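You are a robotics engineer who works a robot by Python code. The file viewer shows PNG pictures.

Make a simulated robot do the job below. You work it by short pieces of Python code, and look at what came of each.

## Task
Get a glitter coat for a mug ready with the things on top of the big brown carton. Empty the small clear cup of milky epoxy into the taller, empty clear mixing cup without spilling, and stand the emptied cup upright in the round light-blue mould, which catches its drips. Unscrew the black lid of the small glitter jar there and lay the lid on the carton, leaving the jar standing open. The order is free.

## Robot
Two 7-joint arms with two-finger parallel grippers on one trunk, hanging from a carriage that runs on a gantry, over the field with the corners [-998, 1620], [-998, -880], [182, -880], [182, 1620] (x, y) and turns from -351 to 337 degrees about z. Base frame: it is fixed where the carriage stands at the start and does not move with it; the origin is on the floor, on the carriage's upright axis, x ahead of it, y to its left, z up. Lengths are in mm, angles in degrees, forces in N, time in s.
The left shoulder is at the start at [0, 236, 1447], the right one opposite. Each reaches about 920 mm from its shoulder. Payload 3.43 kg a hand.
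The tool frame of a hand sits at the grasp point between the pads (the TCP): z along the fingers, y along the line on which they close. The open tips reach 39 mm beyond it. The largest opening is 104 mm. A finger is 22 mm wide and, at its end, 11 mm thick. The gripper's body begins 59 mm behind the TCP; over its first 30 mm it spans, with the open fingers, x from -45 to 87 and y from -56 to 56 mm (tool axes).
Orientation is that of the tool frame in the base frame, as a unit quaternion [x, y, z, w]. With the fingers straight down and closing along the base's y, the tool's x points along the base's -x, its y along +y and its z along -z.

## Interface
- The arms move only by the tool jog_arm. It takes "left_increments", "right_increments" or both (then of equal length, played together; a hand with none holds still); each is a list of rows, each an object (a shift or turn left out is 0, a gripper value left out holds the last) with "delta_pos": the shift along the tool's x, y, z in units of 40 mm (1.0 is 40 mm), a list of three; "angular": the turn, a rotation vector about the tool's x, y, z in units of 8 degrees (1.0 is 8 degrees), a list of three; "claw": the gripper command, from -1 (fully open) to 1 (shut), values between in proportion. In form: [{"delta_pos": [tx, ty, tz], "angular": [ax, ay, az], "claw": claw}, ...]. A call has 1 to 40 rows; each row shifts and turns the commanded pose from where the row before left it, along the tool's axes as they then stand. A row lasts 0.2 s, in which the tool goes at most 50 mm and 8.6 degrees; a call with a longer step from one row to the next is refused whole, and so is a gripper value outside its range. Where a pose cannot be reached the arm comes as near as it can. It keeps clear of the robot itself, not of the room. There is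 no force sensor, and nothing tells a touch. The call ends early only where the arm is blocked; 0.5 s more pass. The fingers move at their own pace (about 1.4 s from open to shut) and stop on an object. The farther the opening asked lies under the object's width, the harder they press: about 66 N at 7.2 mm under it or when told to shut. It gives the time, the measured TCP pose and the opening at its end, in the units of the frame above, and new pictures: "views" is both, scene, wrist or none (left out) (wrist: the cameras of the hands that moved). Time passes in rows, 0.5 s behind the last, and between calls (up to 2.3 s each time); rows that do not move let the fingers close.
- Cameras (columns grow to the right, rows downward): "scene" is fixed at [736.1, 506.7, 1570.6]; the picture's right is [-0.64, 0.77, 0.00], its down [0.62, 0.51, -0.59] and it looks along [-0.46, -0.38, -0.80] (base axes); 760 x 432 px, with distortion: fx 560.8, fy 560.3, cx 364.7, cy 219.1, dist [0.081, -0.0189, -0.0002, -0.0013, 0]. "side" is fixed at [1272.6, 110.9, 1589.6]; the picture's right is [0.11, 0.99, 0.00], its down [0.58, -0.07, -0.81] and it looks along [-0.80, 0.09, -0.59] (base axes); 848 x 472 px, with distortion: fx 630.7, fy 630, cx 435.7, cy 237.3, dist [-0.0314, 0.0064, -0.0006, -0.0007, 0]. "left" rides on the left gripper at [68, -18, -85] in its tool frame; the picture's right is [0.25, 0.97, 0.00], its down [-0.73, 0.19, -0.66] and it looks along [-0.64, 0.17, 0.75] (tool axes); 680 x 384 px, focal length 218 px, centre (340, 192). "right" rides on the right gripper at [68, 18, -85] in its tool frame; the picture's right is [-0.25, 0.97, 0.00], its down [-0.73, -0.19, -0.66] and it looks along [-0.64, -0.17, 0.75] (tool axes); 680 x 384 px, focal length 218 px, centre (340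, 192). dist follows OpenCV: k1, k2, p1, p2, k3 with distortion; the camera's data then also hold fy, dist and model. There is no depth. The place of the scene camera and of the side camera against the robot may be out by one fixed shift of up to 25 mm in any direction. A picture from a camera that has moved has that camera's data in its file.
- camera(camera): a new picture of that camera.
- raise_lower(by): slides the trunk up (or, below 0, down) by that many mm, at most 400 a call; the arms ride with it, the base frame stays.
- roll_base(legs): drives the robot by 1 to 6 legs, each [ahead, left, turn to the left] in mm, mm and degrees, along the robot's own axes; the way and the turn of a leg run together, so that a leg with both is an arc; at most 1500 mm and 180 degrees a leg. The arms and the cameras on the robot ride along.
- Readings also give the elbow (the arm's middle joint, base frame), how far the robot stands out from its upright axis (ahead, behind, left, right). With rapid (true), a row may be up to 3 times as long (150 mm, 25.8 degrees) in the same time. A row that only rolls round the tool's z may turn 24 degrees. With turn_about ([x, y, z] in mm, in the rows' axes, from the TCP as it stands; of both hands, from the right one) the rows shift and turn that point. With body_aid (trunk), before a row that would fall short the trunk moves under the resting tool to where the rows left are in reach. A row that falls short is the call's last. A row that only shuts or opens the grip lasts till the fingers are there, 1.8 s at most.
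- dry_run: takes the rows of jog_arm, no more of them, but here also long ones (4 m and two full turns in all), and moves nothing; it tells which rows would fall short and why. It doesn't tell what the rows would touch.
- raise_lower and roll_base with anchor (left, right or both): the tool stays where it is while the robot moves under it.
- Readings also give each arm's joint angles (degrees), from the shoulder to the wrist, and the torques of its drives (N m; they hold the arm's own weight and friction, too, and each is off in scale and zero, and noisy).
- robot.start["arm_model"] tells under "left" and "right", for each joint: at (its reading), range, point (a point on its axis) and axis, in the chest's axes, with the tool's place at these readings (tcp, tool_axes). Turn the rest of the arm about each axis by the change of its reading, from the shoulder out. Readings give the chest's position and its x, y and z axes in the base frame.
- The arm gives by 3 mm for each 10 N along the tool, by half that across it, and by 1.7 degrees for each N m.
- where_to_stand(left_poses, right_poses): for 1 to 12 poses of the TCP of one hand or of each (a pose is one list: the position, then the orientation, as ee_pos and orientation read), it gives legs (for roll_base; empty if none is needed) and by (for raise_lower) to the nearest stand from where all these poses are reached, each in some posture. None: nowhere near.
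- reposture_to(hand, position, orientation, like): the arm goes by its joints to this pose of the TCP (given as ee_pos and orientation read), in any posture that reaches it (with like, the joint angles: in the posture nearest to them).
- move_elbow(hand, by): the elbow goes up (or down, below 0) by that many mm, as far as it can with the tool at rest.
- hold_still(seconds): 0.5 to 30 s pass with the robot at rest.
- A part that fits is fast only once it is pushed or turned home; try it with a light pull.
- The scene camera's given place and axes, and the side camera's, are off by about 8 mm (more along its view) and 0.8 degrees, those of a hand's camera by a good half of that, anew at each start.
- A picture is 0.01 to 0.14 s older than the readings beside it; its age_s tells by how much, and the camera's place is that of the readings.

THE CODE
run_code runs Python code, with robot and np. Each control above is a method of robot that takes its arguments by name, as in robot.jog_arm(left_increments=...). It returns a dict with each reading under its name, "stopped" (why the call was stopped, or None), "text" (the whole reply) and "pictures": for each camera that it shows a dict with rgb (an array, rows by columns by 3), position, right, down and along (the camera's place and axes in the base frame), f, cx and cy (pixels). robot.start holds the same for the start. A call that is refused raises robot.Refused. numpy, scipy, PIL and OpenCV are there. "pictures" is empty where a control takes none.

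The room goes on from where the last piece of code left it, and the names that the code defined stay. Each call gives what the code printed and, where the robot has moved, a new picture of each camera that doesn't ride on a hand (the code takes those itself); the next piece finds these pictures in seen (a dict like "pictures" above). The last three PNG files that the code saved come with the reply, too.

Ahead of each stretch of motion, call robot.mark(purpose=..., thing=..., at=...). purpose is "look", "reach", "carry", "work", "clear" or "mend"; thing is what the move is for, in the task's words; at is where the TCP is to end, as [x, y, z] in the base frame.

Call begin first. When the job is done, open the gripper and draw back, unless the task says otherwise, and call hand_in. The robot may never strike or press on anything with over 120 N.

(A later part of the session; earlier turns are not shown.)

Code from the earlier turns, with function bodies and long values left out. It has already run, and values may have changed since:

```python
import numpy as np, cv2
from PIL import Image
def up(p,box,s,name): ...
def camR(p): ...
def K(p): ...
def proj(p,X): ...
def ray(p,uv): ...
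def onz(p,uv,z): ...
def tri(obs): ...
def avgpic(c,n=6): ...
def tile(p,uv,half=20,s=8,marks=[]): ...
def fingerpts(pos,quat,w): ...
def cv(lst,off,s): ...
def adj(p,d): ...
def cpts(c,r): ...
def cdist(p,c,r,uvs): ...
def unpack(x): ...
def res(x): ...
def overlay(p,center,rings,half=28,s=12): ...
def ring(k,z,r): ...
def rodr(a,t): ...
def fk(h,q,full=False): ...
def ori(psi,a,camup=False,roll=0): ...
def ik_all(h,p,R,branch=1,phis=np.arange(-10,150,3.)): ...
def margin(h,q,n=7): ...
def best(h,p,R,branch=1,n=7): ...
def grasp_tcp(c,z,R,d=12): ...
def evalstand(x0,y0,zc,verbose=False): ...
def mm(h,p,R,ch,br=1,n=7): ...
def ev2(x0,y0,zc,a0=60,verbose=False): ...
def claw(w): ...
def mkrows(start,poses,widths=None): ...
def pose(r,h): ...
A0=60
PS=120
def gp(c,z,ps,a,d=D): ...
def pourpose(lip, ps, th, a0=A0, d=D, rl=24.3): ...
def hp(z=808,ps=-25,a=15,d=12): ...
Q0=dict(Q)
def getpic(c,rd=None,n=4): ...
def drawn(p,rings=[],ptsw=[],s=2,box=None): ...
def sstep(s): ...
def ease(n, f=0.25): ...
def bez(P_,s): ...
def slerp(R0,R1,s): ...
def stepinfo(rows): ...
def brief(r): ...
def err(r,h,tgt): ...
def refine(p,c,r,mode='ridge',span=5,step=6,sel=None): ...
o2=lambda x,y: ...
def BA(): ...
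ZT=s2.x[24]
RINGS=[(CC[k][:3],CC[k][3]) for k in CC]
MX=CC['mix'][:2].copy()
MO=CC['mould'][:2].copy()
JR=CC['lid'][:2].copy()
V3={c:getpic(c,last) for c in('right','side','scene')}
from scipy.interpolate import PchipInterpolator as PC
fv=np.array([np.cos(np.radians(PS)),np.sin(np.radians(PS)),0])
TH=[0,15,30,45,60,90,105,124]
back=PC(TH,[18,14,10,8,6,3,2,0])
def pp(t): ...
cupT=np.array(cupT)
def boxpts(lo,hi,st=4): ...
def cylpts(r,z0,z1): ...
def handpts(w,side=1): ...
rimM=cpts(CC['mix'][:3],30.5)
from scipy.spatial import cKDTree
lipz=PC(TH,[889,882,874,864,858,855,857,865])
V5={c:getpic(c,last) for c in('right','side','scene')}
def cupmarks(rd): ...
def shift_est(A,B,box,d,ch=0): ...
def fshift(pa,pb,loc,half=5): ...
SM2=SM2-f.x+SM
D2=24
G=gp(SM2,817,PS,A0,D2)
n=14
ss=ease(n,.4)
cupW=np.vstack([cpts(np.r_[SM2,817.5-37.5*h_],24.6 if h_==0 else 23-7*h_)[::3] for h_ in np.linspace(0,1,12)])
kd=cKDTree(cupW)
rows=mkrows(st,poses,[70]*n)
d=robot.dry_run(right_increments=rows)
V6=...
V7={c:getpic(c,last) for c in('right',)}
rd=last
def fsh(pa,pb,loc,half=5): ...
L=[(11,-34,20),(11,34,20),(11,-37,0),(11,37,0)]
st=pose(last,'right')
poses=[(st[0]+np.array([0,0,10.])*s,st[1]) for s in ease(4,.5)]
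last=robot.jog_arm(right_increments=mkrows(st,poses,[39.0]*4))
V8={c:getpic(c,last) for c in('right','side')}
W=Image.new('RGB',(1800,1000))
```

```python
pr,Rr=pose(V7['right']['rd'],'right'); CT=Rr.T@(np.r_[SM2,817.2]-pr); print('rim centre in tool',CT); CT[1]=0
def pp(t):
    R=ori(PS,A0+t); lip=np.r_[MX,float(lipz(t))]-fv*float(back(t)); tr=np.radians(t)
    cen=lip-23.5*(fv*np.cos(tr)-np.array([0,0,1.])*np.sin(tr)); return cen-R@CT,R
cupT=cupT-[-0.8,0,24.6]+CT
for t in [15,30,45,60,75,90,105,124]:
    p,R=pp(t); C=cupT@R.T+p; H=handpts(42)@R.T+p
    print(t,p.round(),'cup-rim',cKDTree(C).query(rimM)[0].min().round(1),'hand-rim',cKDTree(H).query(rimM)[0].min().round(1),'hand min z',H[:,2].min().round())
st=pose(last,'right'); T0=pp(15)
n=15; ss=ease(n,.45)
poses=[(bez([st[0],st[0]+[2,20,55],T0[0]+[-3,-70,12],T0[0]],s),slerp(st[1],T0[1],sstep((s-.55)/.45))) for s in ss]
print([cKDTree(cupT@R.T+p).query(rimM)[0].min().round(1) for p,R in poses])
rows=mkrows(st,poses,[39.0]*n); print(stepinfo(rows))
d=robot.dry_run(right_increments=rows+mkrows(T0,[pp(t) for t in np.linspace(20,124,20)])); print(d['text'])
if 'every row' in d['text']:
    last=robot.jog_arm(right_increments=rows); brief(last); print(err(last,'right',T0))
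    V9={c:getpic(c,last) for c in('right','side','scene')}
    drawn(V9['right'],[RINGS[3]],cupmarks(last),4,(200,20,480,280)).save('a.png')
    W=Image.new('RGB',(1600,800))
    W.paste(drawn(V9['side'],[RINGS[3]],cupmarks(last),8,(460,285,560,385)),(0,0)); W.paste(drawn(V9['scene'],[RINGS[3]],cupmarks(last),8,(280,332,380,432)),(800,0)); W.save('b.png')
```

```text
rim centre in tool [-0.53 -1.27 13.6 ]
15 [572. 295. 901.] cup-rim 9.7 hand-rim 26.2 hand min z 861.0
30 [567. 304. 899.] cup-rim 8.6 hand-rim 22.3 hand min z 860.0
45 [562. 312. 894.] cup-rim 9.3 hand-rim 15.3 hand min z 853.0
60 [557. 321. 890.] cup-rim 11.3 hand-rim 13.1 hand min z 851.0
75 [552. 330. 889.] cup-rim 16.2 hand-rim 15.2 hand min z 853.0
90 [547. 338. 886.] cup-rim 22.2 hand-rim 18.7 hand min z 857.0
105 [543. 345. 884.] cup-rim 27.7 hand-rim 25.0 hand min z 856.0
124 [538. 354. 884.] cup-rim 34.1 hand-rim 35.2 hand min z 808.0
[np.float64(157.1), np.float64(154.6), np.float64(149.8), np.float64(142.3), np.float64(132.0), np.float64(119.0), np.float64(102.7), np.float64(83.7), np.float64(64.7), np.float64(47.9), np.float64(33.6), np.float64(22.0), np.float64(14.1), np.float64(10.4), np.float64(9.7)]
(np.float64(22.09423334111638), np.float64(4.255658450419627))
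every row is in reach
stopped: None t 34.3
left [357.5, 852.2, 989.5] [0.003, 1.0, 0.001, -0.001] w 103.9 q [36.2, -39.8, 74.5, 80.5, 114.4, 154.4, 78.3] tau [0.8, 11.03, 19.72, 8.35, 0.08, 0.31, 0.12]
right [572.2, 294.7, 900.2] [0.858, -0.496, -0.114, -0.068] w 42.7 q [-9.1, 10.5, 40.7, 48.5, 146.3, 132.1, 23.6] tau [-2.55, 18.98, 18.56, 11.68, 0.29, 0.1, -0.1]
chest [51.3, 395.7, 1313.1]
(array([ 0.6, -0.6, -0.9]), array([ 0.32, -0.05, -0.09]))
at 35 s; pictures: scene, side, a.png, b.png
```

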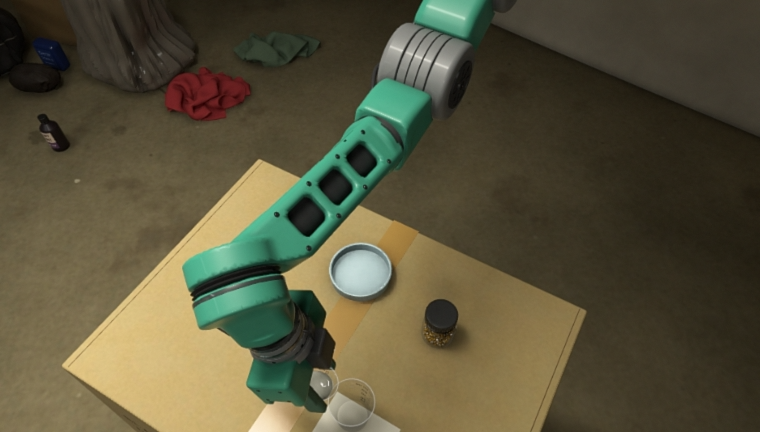

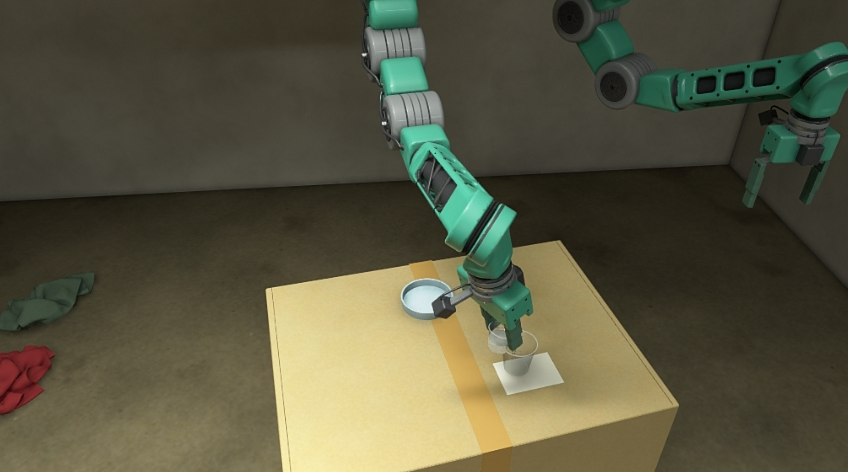

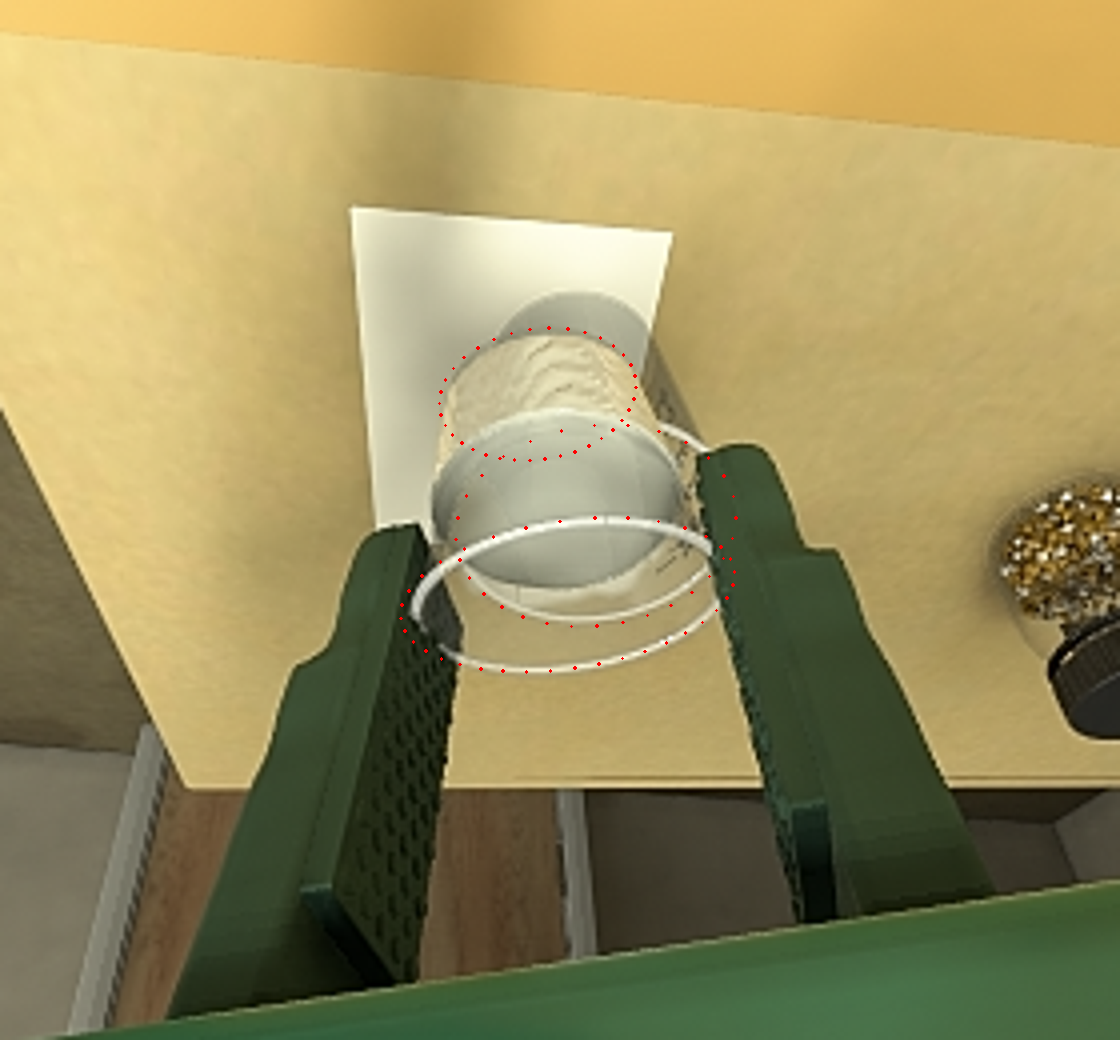

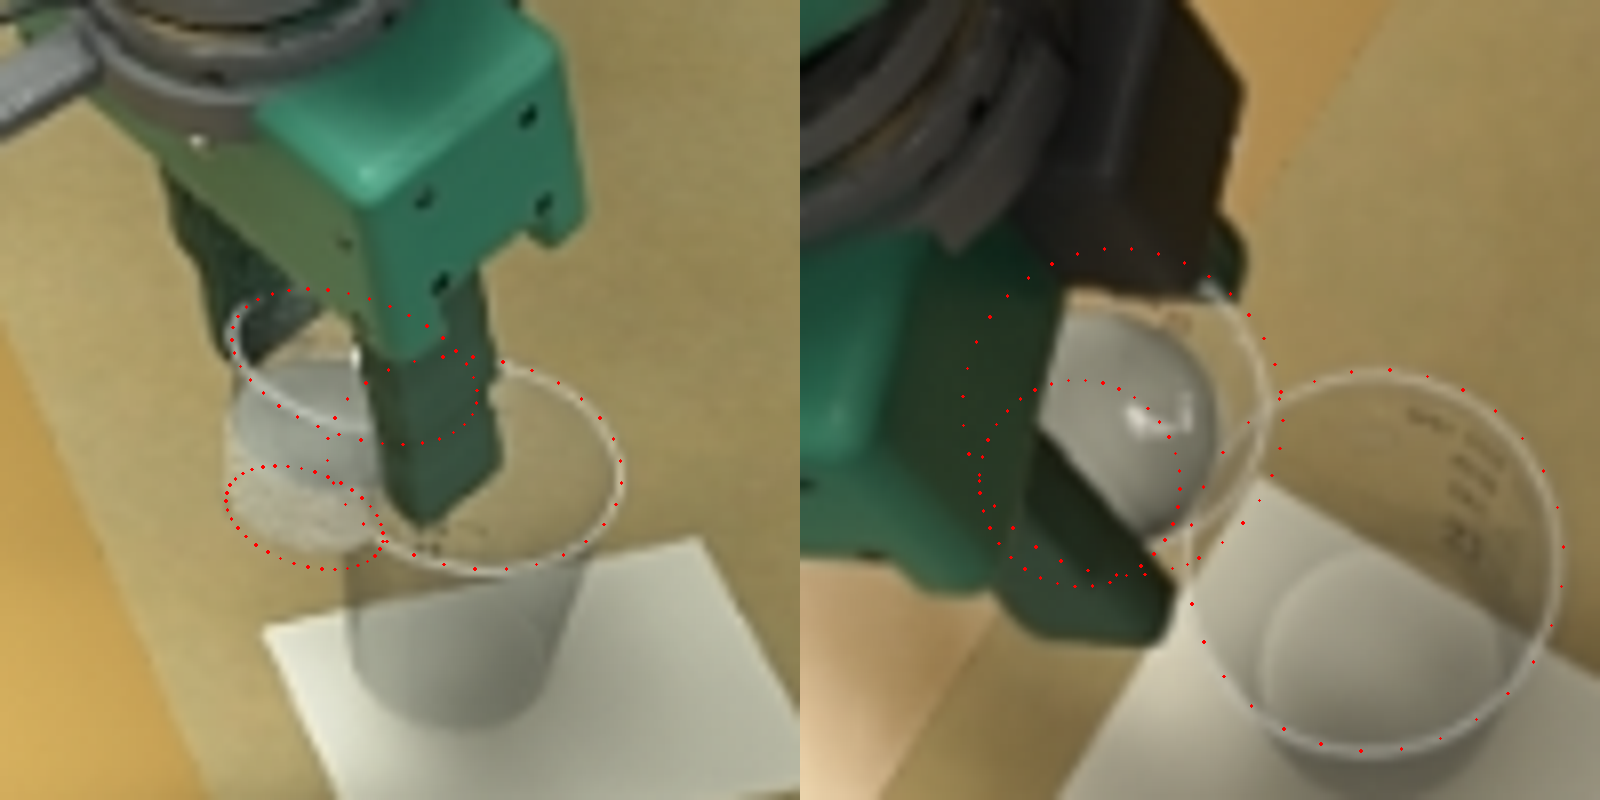

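```python
back=PC(TH,[18,14,8,3,2,2,1,0]); lipz=PC(TH,[889,882,876,867,860,855,857,865])
for t in [15,22,30,38,45,52,60,75,90,105]:
    p,R=pp(t); C=cupT@R.T+p; H=handpts(42)@R.T+p
    print(t,'cup-rim',cKDTree(C).query(rimM)[0].min().round(1),'hand-rim',cKDTree(H).query(rimM)[0].min().round(1))
robot.mark(purpose='work',thing='epoxy into the mixing cup',at=pp(124)[0].round().tolist())
st=pose(last,'right')
dts=[1.5,3,4,4,4,4]+[3]*20+[3,2.5,2,1]; ts=15+np.cumsum(dts); print(ts)
rows=mkrows(st,[pp(t) for t in ts],[39.0]*len(ts)); print(stepinfo(rows))
last=robot.jog_arm(right_increments=rows); brief(last); print(err(last,'right',pp(ts[-1])))
def look(tag=''):
    V={c:getpic(c,last,1) for c in('right','side','scene')}
    drawn(V['right'],[],[],5,(220,20,480,240)).save('a.png')
    W=Image.new('RGB',(1600,800))
    W.paste(drawn(V['side'],[],[],8,(470,290,570,390)),(0,0)); W.paste(drawn(V['scene'],[],[],8,(300,332,400,432)),(800,0)); W.save('b.png'); return V
V10=look()
```

```text
15 cup-rim 9.7 hand-rim 26.2
22 cup-rim 9.4 hand-rim 25.5
30 cup-rim 9.6 hand-rim 24.3
38 cup-rim 8.9 hand-rim 21.1
45 cup-rim 8.8 hand-rim 18.3
52 cup-rim 10.0 hand-rim 16.3
60 cup-rim 11.7 hand-rim 15.1
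75 cup-rim 16.8 hand-rim 15.8
90 cup-rim 22.4 hand-rim 18.7
105 cup-rim 27.8 hand-rim 25.0
[ 16.5  19.5  23.5  27.5  31.5  35.5  38.5  41.5  44.5  47.5  50.5  53.5  56.5  59.5  62.5  65.5  68.5  71.5  74.5  77.5  80.5  83.5  86.5  89.5  92.5  95.5
  98.5 101.  103.  104. ]
(np.float64(3.6192610982527866), np.float64(4.000000000000007))
stopped: None t 41.6
left [357.5, 852.1, 989.5] [0.003, 1.0, 0.001, -0.001] w 103.9 q [36.2, -39.8, 74.5, 80.5, 114.4, 154.4, 78.3] tau [1.07, 11.08, 20.14, 7.94, 0.08, 0.4, 0.16]
right [541.0, 345.1, 883.0] [0.692, -0.398, 0.521, 0.301] w 42.7 q [-43.3, 13.0, 28.1, 36.8, 66.1, 122.6, 62.8] tau [-2.93, 18.5, 16.5, 10.77, -1.55, -0.72, -0.08]
chest [51.3, 395.6, 1313.1]
(array([-1.5, -0.7, -0.9]), array([-0.07,  0.09,  0.11]))
at 42 s; pictures: scene, side, a.png, b.png
```

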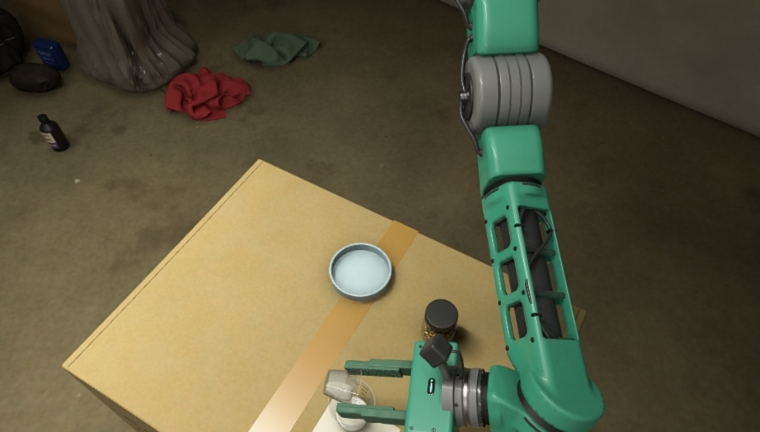

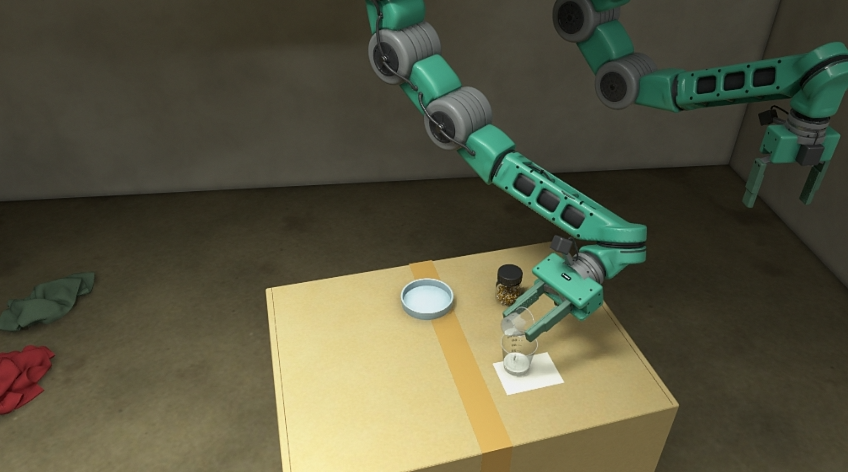

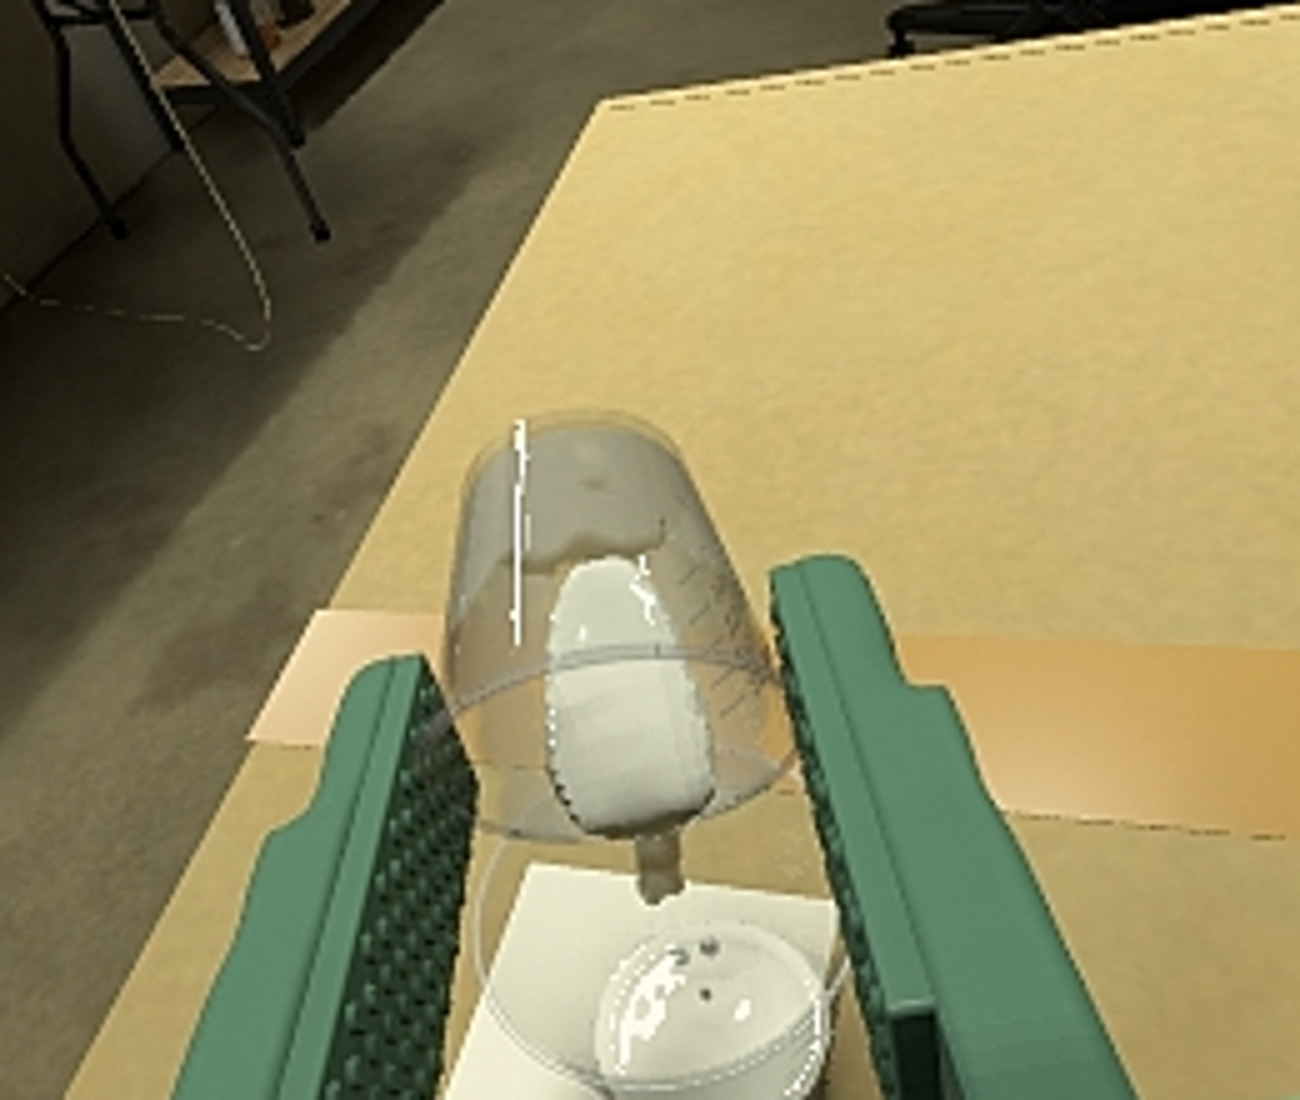

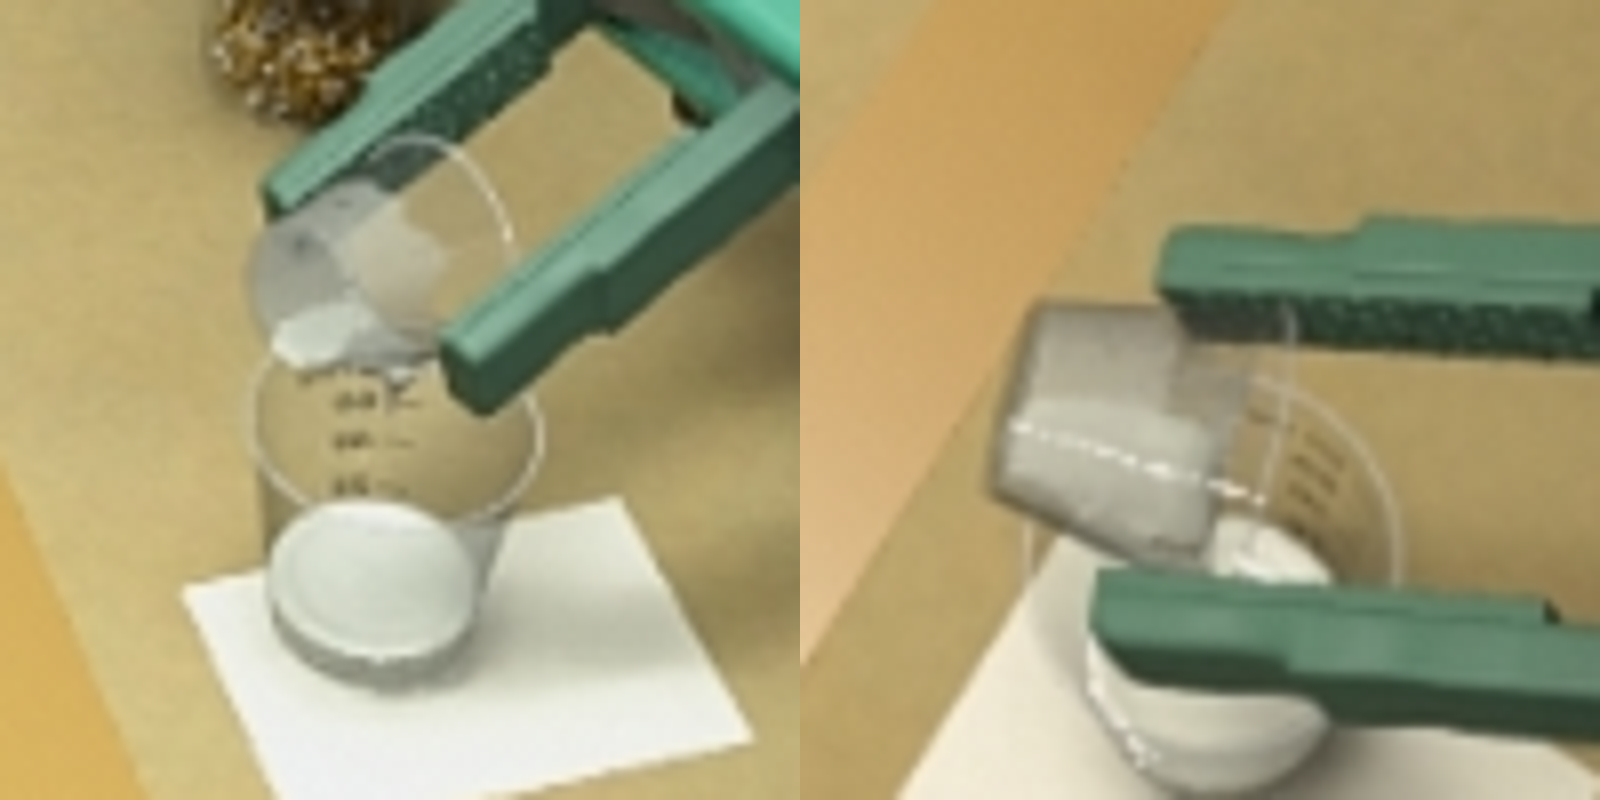

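```python
st=pose(last,'right'); ts=104+20*ease(7,.4)
last=robot.jog_arm(right_increments=mkrows(st,[pp(t) for t in ts],[39.0]*len(ts))); brief(last); print(err(last,'right',pp(124)))
if not last['stopped']:
    last=robot.hold_still(seconds=5)
V11=look()
```

```text
stopped: None t 45.8
left [357.6, 852.3, 989.6] [0.003, 1.0, 0.001, -0.001] w 103.9 q [36.2, -39.8, 74.5, 80.5, 114.5, 154.4, 78.3] tau [1.52, 10.23, 20.14, 7.88, 0.1, 0.45, 0.2]
right [538.0, 353.6, 884.7] [0.591, -0.338, 0.634, 0.367] w 42.7 q [-45.1, 32.5, 10.6, 18.2, 44.8, 132.5, 69.7] tau [-1.57, 20.26, 15.37, 9.3, -1.4, -0.56, -0.17]
chest [51.4, 395.8, 1313.1]
(array([ 0.1, -0.1,  0.6]), array([-0.32,  0.16,  0.15]))
at 51 s; pictures: scene, side, a.png, b.png
```

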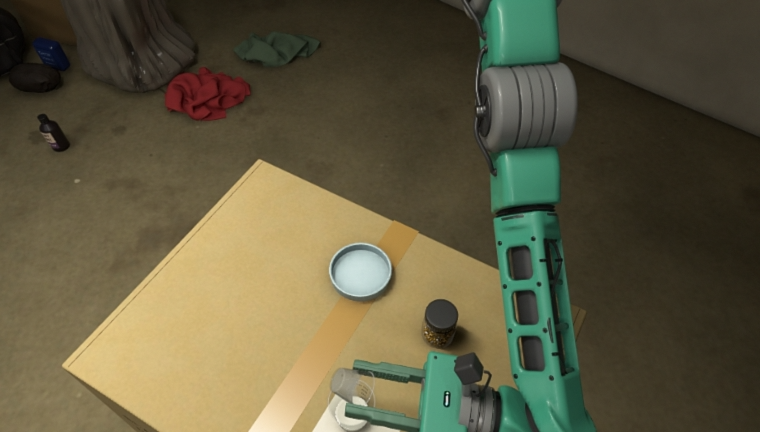

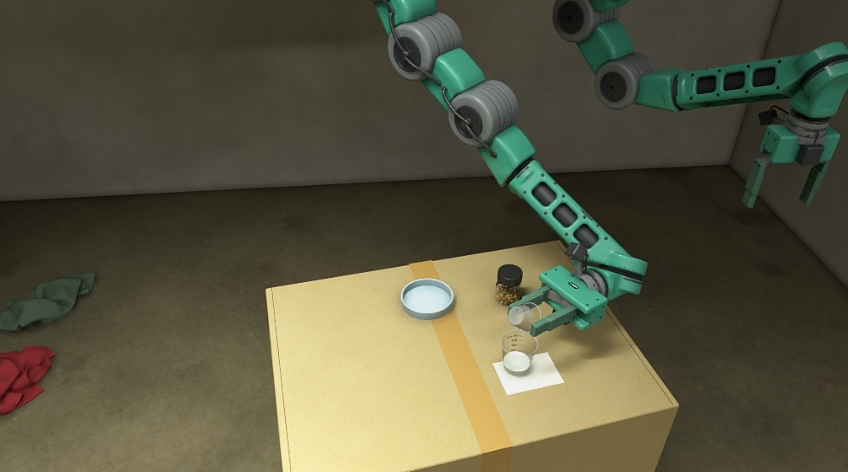

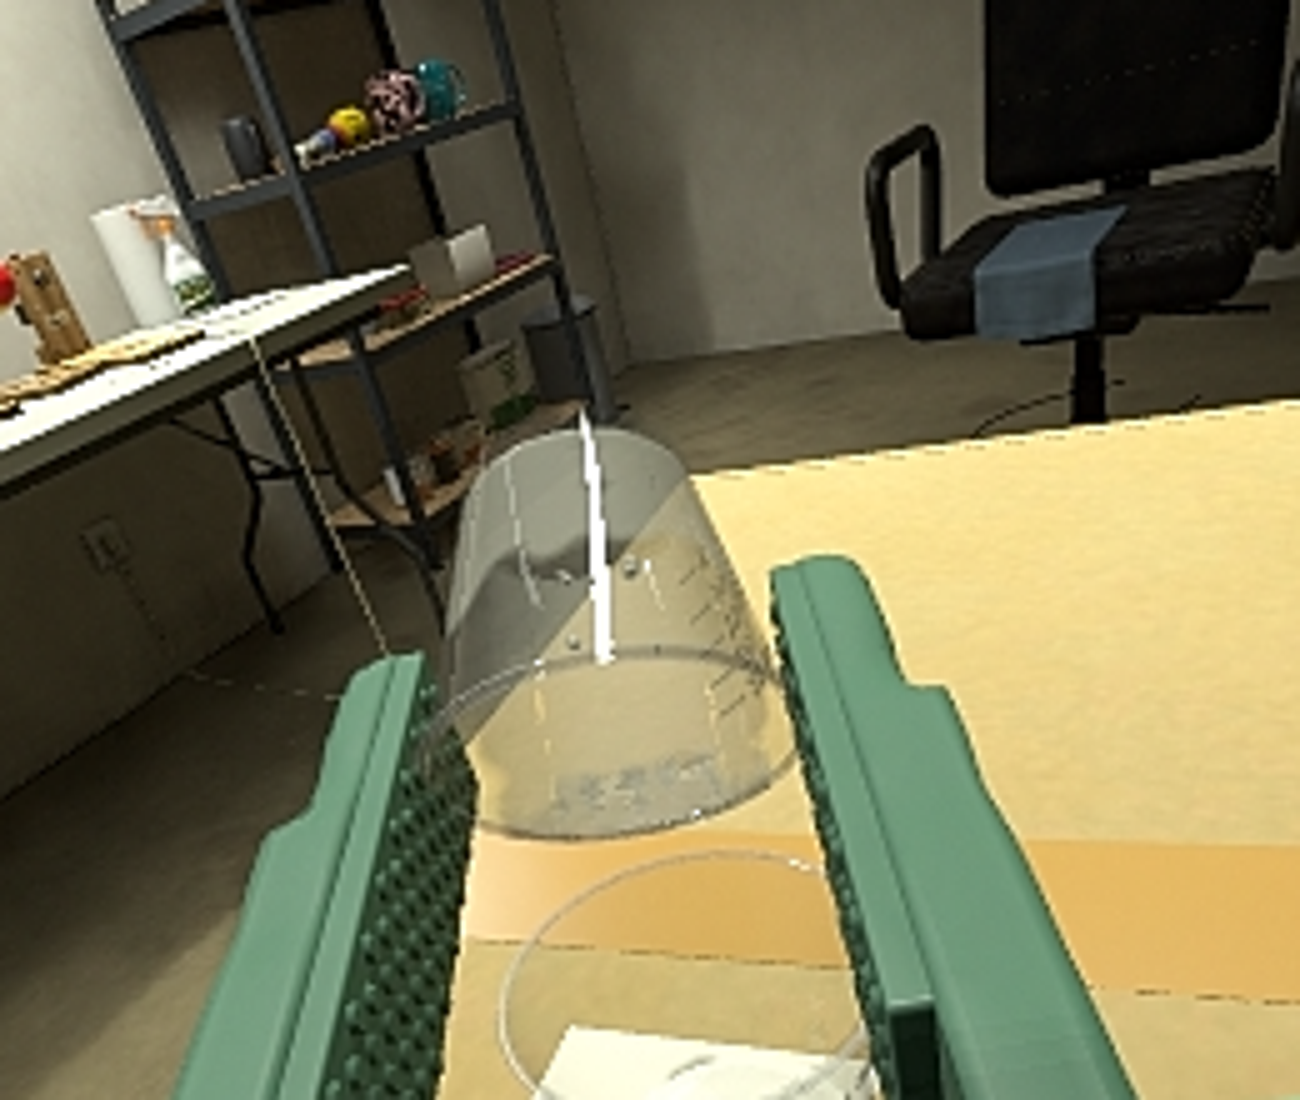

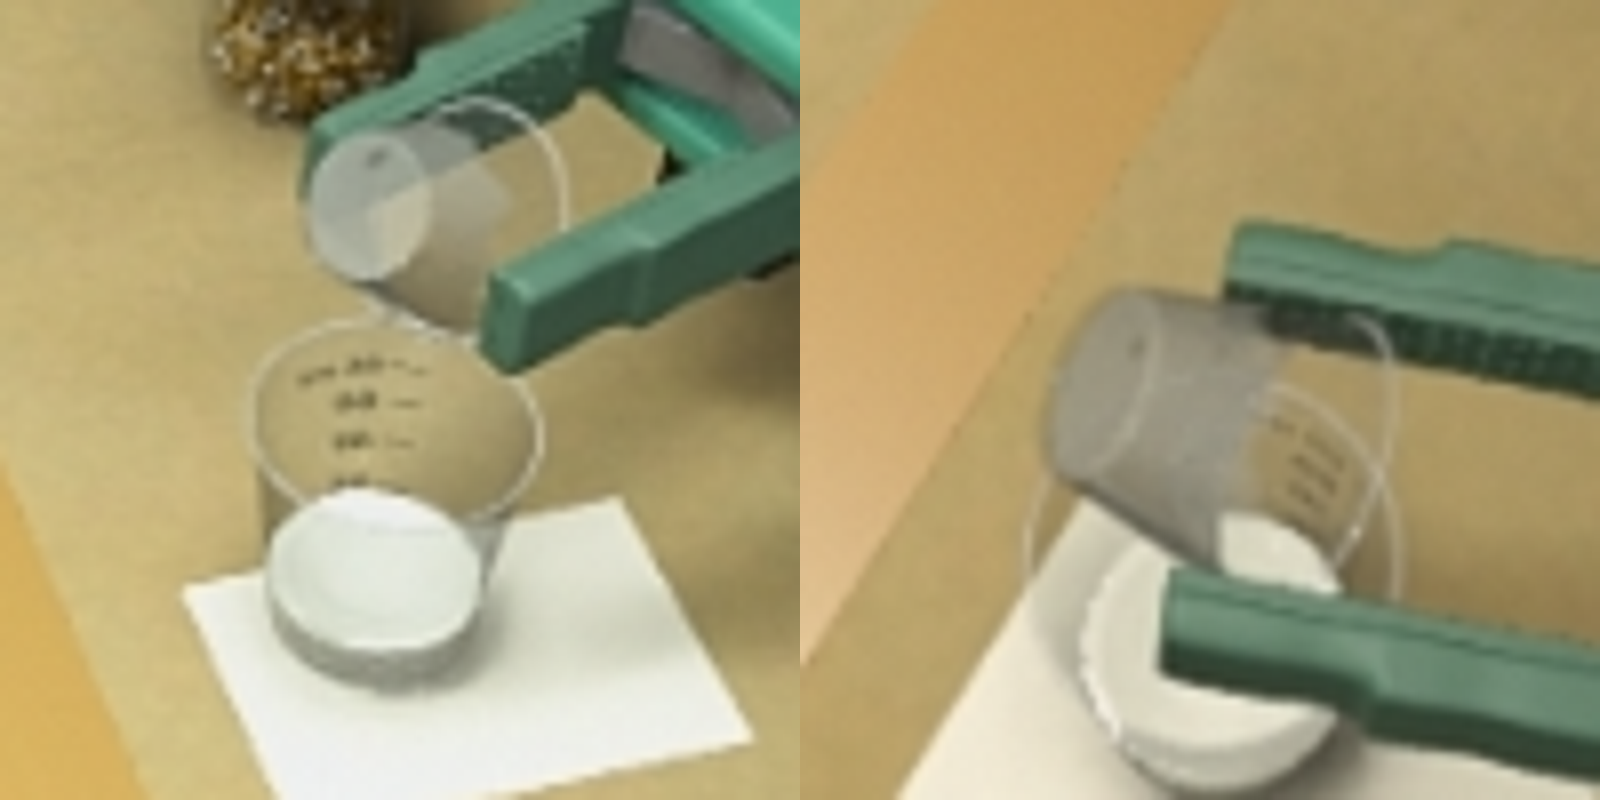

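```python
Vs={c:getpic(c,last,6) for c in('side','scene')}
W=Image.new('RGB',(1800,1300))
W.paste(drawn(Vs['side'],[ring('mix',794,22.6),ring('mix',780,21)],[],15,(490,330,550,385)).crop((0,0,900,800)),(0,0))
W.paste(drawn(Vs['side'],[RINGS[0],ring('mould',783,46.5)],[],14,(395,272,459,325)).crop((0,0,900,800)),(900,0))
W.paste(drawn(Vs['scene'],[RINGS[0],ring('mould',783,46.5)],[],8,(325,240,397,302)),(0,800))
W.paste(drawn(V5['right'],[RINGS[0],ring('mould',783,46.5)],[],6,(530,0,680,83)),(900,800))
W.save('a.png')
drawn(Q0['left'],[RINGS[0],ring('mould',783,46.5)],[],12,(135,12,220,95)).save('b.png')
```

```text
at 51 s; pictures: a.png, b.png
```

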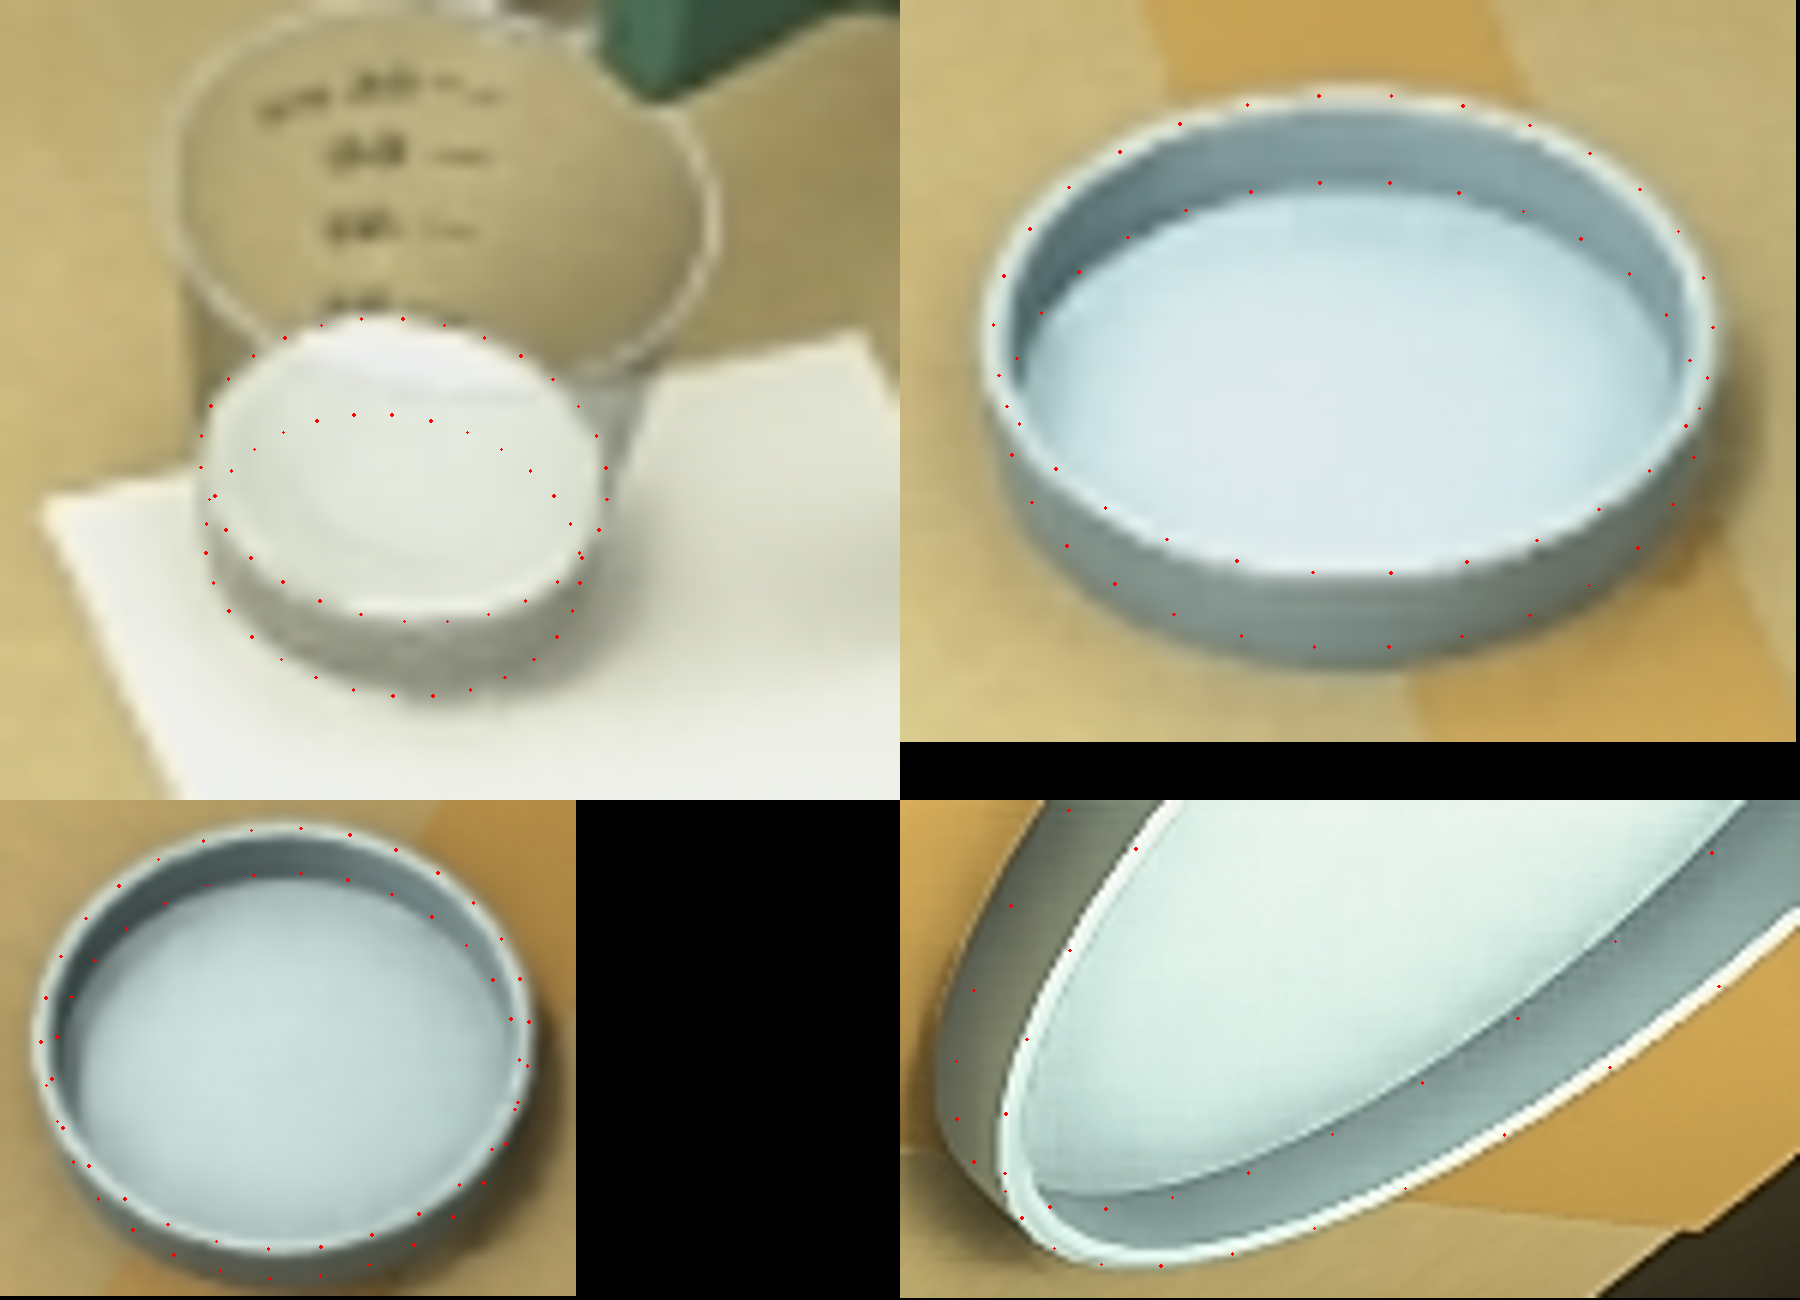

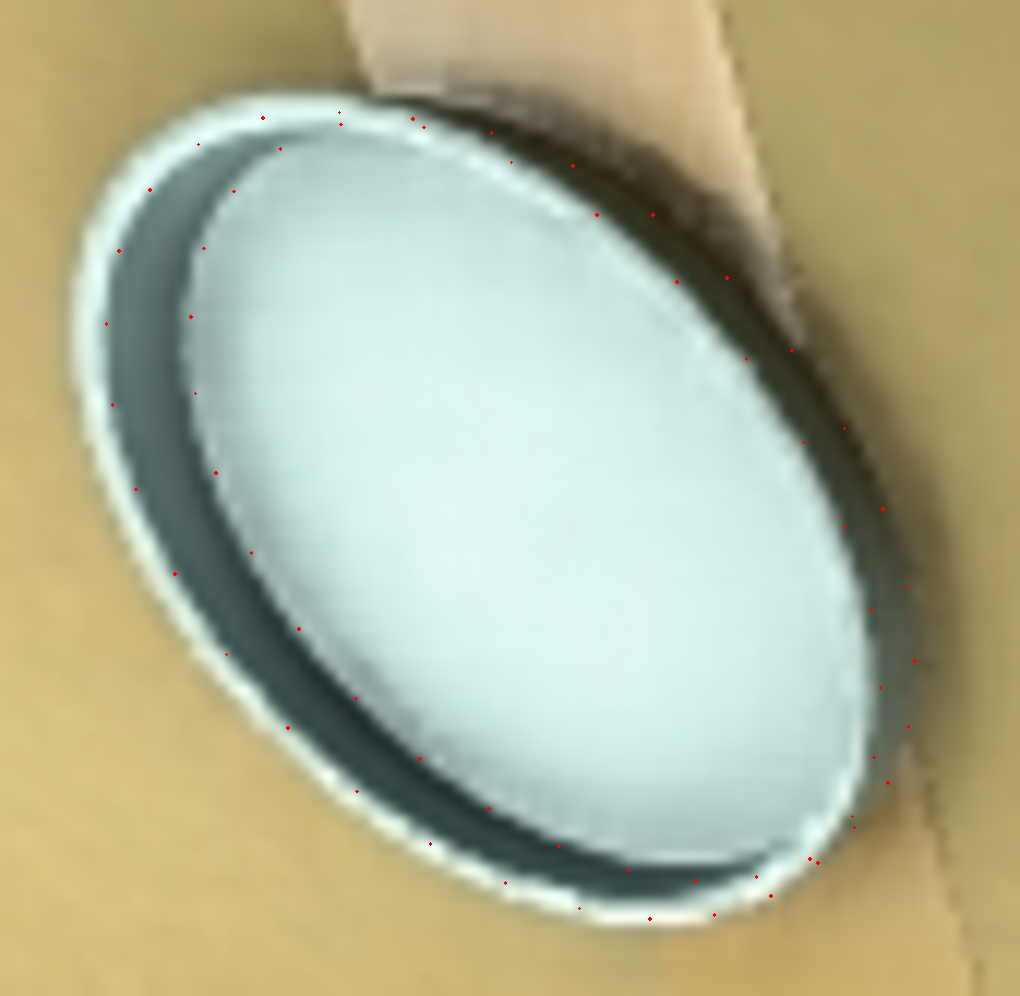

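```python
def cup_pose(cen,ps,t):
    R=ori(ps,A0+t); return np.array(cen)-R@CT,R
def cen_of(pz): return pz[0]+pz[1]@CT
PSM=117; fm=np.array([np.cos(np.radians(PSM)),np.sin(np.radians(PSM)),0])
cM=np.r_[MO,819.6]-fm*2.5; PL=cup_pose(cM,PSM,0)
n=30; poses=[]
th_s=124*(1-ease(20,.25)); th_s=np.r_[th_s,np.zeros(n-20)]
i0=10; u=np.r_[np.zeros(i0),ease(n-i0,.45)]
c50=cen_of(pp(th_s[i0]))
for t,s in zip(th_s,u):
    if s==0: poses.append(pp(t)); continue
    ca=cen_of(pp(t)); c=bez([ca,ca+[-45,-45,8],cM+[10,8,62],cM+[0,0,45],cM],s)
    poses.append(cup_pose(c,PS+(PSM-PS)*s,t))
jarW=np.vstack([cpts(np.r_[JR,z],25)[::4] for z in np.arange(780,849,4)]); mixW=np.vstack([cpts(np.r_[MX,z],21+9.7*(z-780)/58)[::4] for z in np.arange(780,839,2)])
mouldW=np.vstack([cpts(np.r_[MO,z],r_)[::2] for z in np.arange(782,799,2) for r_ in(46.5,49.5)])
for (p,R),t in zip(poses,th_s):
    A=np.vstack([cupT,handpts(42)])@R.T+p; k=cKDTree(A)
    print(round(t),p.round(),'mix %.0f jar %.0f mould %.0f bottom %.0f'%(k.query(mixW)[0].min(),k.query(jarW)[0].min(),k.query(mouldW)[0].min(),A[:,2].min()))
print('open',cKDTree(handpts(55)@PL[1].T+PL[0]).query(mouldW)[0].min())
st=pose(last,'right'); rows=mkrows(st,poses,[39.0]*n); print(stepinfo(rows))
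d=robot.dry_run(right_increments=rows); print(d['text'])
```

```text
123 [538. 353. 884.] mix 34 jar 57 mould 156 bottom 813
119 [539. 352. 884.] mix 32 jar 57 mould 155 bottom 827
114 [540. 350. 883.] mix 30 jar 59 mould 153 bottom 842
107 [542. 347. 883.] mix 26 jar 62 mould 151 bottom 853
100 [544. 344. 884.] mix 23 jar 67 mould 150 bottom 855
92 [546. 340. 885.] mix 19 jar 74 mould 148 bottom 854
85 [548. 336. 887.] mix 17 jar 81 mould 148 bottom 854
77 [550. 333. 889.] mix 16 jar 90 mould 147 bottom 854
70 [552. 329. 890.] mix 15 jar 99 mould 147 bottom 852
62 [554. 325. 892.] mix 13 jar 109 mould 147 bottom 849
54 [555. 320. 894.] mix 11 jar 118 mould 146 bottom 847
47 [554. 313. 897.] mix 11 jar 128 mould 142 bottom 847
39 [550. 302. 900.] mix 13 jar 126 mould 135 bottom 848
32 [543. 288. 903.] mix 19 jar 121 mould 126 bottom 849
24 [531. 273. 904.] mix 28 jar 115 mould 112 bottom 849
17 [515. 258. 903.] mix 31 jar 109 mould 95 bottom 849
10 [496. 244. 901.] mix 44 jar 103 mould 78 bottom 848
5 [475. 231. 898.] mix 62 jar 99 mould 63 bottom 847
1 [453. 221. 894.] mix 82 jar 98 mould 49 bottom 844
0 [434. 212. 889.] mix 100 jar 93 mould 42 bottom 840
0 [417. 205. 884.] mix 116 jar 91 mould 37 bottom 835
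0 [403. 199. 878.] mix 130 jar 91 mould 31 bottom 828
0 [393. 195. 870.] mix 140 jar 92 mould 28 bottom 821
0 [387. 193. 863.] mix 147 jar 94 mould 26 bottom 814
0 [383. 191. 855.] mix 151 jar 95 mould 20 bottom 806
0 [381. 190. 847.] mix 154 jar 95 mould 16 bottom 798
0 [381. 190. 841.] mix 154 jar 96 mould 14 bottom 792
0 [380. 189. 836.] mix 152 jar 96 mould 12 bottom 787
0 [380. 189. 832.] mix 151 jar 96 mould 10 bottom 783
0 [380. 189. 831.] mix 150 jar 96 mould 10 bottom 782
open 4.872454939854031
(np.float64(24.90104214199863), np.float64(7.566092422514488))
every row is in reach
at 51 s; pictures: scene, side
```

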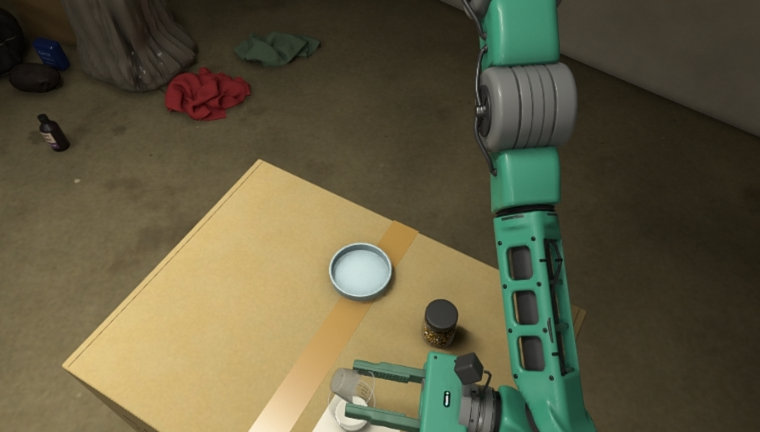

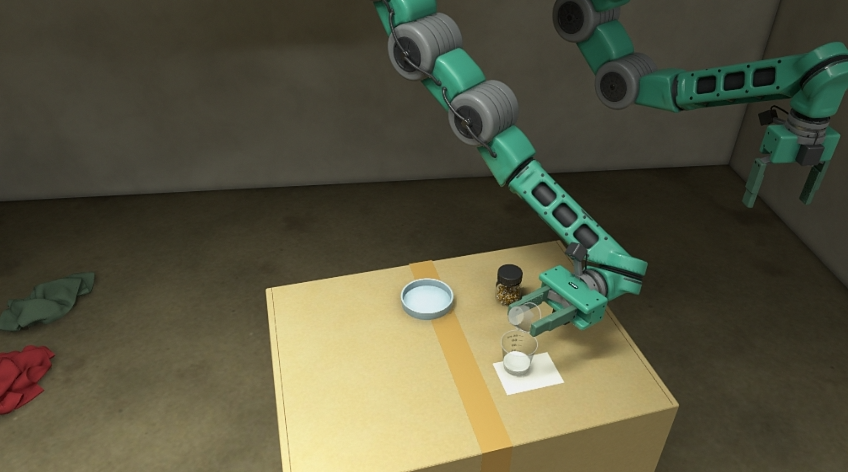

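```python
robot.mark(purpose='carry',thing='emptied cup into the light-blue mould',at=PL[0].round().tolist())
poses2=[(p+np.array([0,0,6*np.exp(-((i-9)/6.)**2)*min(1,(i+1)/4)]) if i<24 else p,R) for i,(p,R) in enumerate(poses)]
last=robot.jog_arm(right_increments=mkrows(st,poses2,[39.0]*n)); brief(last); print(err(last,'right',PL))
V12={c:getpic(c,last,3) for c in('right','side','scene')}
drawn(V12['right'],[RINGS[0]],cupmarks(last),4,(180,20,520,280)).save('a.png')
W=Image.new('RGB',(1600,800))
W.paste(drawn(V12['side'],[],cupmarks(last),8,(380,245,480,345)),(0,0)); W.paste(drawn(V12['scene'],[],cupmarks(last),8,(305,220,405,320)),(800,0)); W.save('b.png')
```

```text
stopped: None t 57.1
left [357.5, 852.1, 989.5] [0.003, 1.0, 0.001, -0.001] w 103.9 q [36.2, -38.1, 70.8, 82.4, 114.7, 154.1, 78.5] tau [0.91, 10.22, 19.5, 7.87, 0.14, 0.27, 0.13]
right [380.9, 190.5, 830.5] [0.823, -0.505, -0.22, -0.138] w 42.7 q [9.7, -30.3, 49.3, 73.2, 150.9, 140.7, 3.3] tau [-1.93, 8.3, 14.1, 9.09, 0.06, -0.01, -0.16]
chest [50.6, 395.8, 1320.1]
(array([ 0.7,  1.2, -0.6]), array([ 0.22, -0.2 , -0.14]))
at 58 s; pictures: scene, side, a.png, b.png
```

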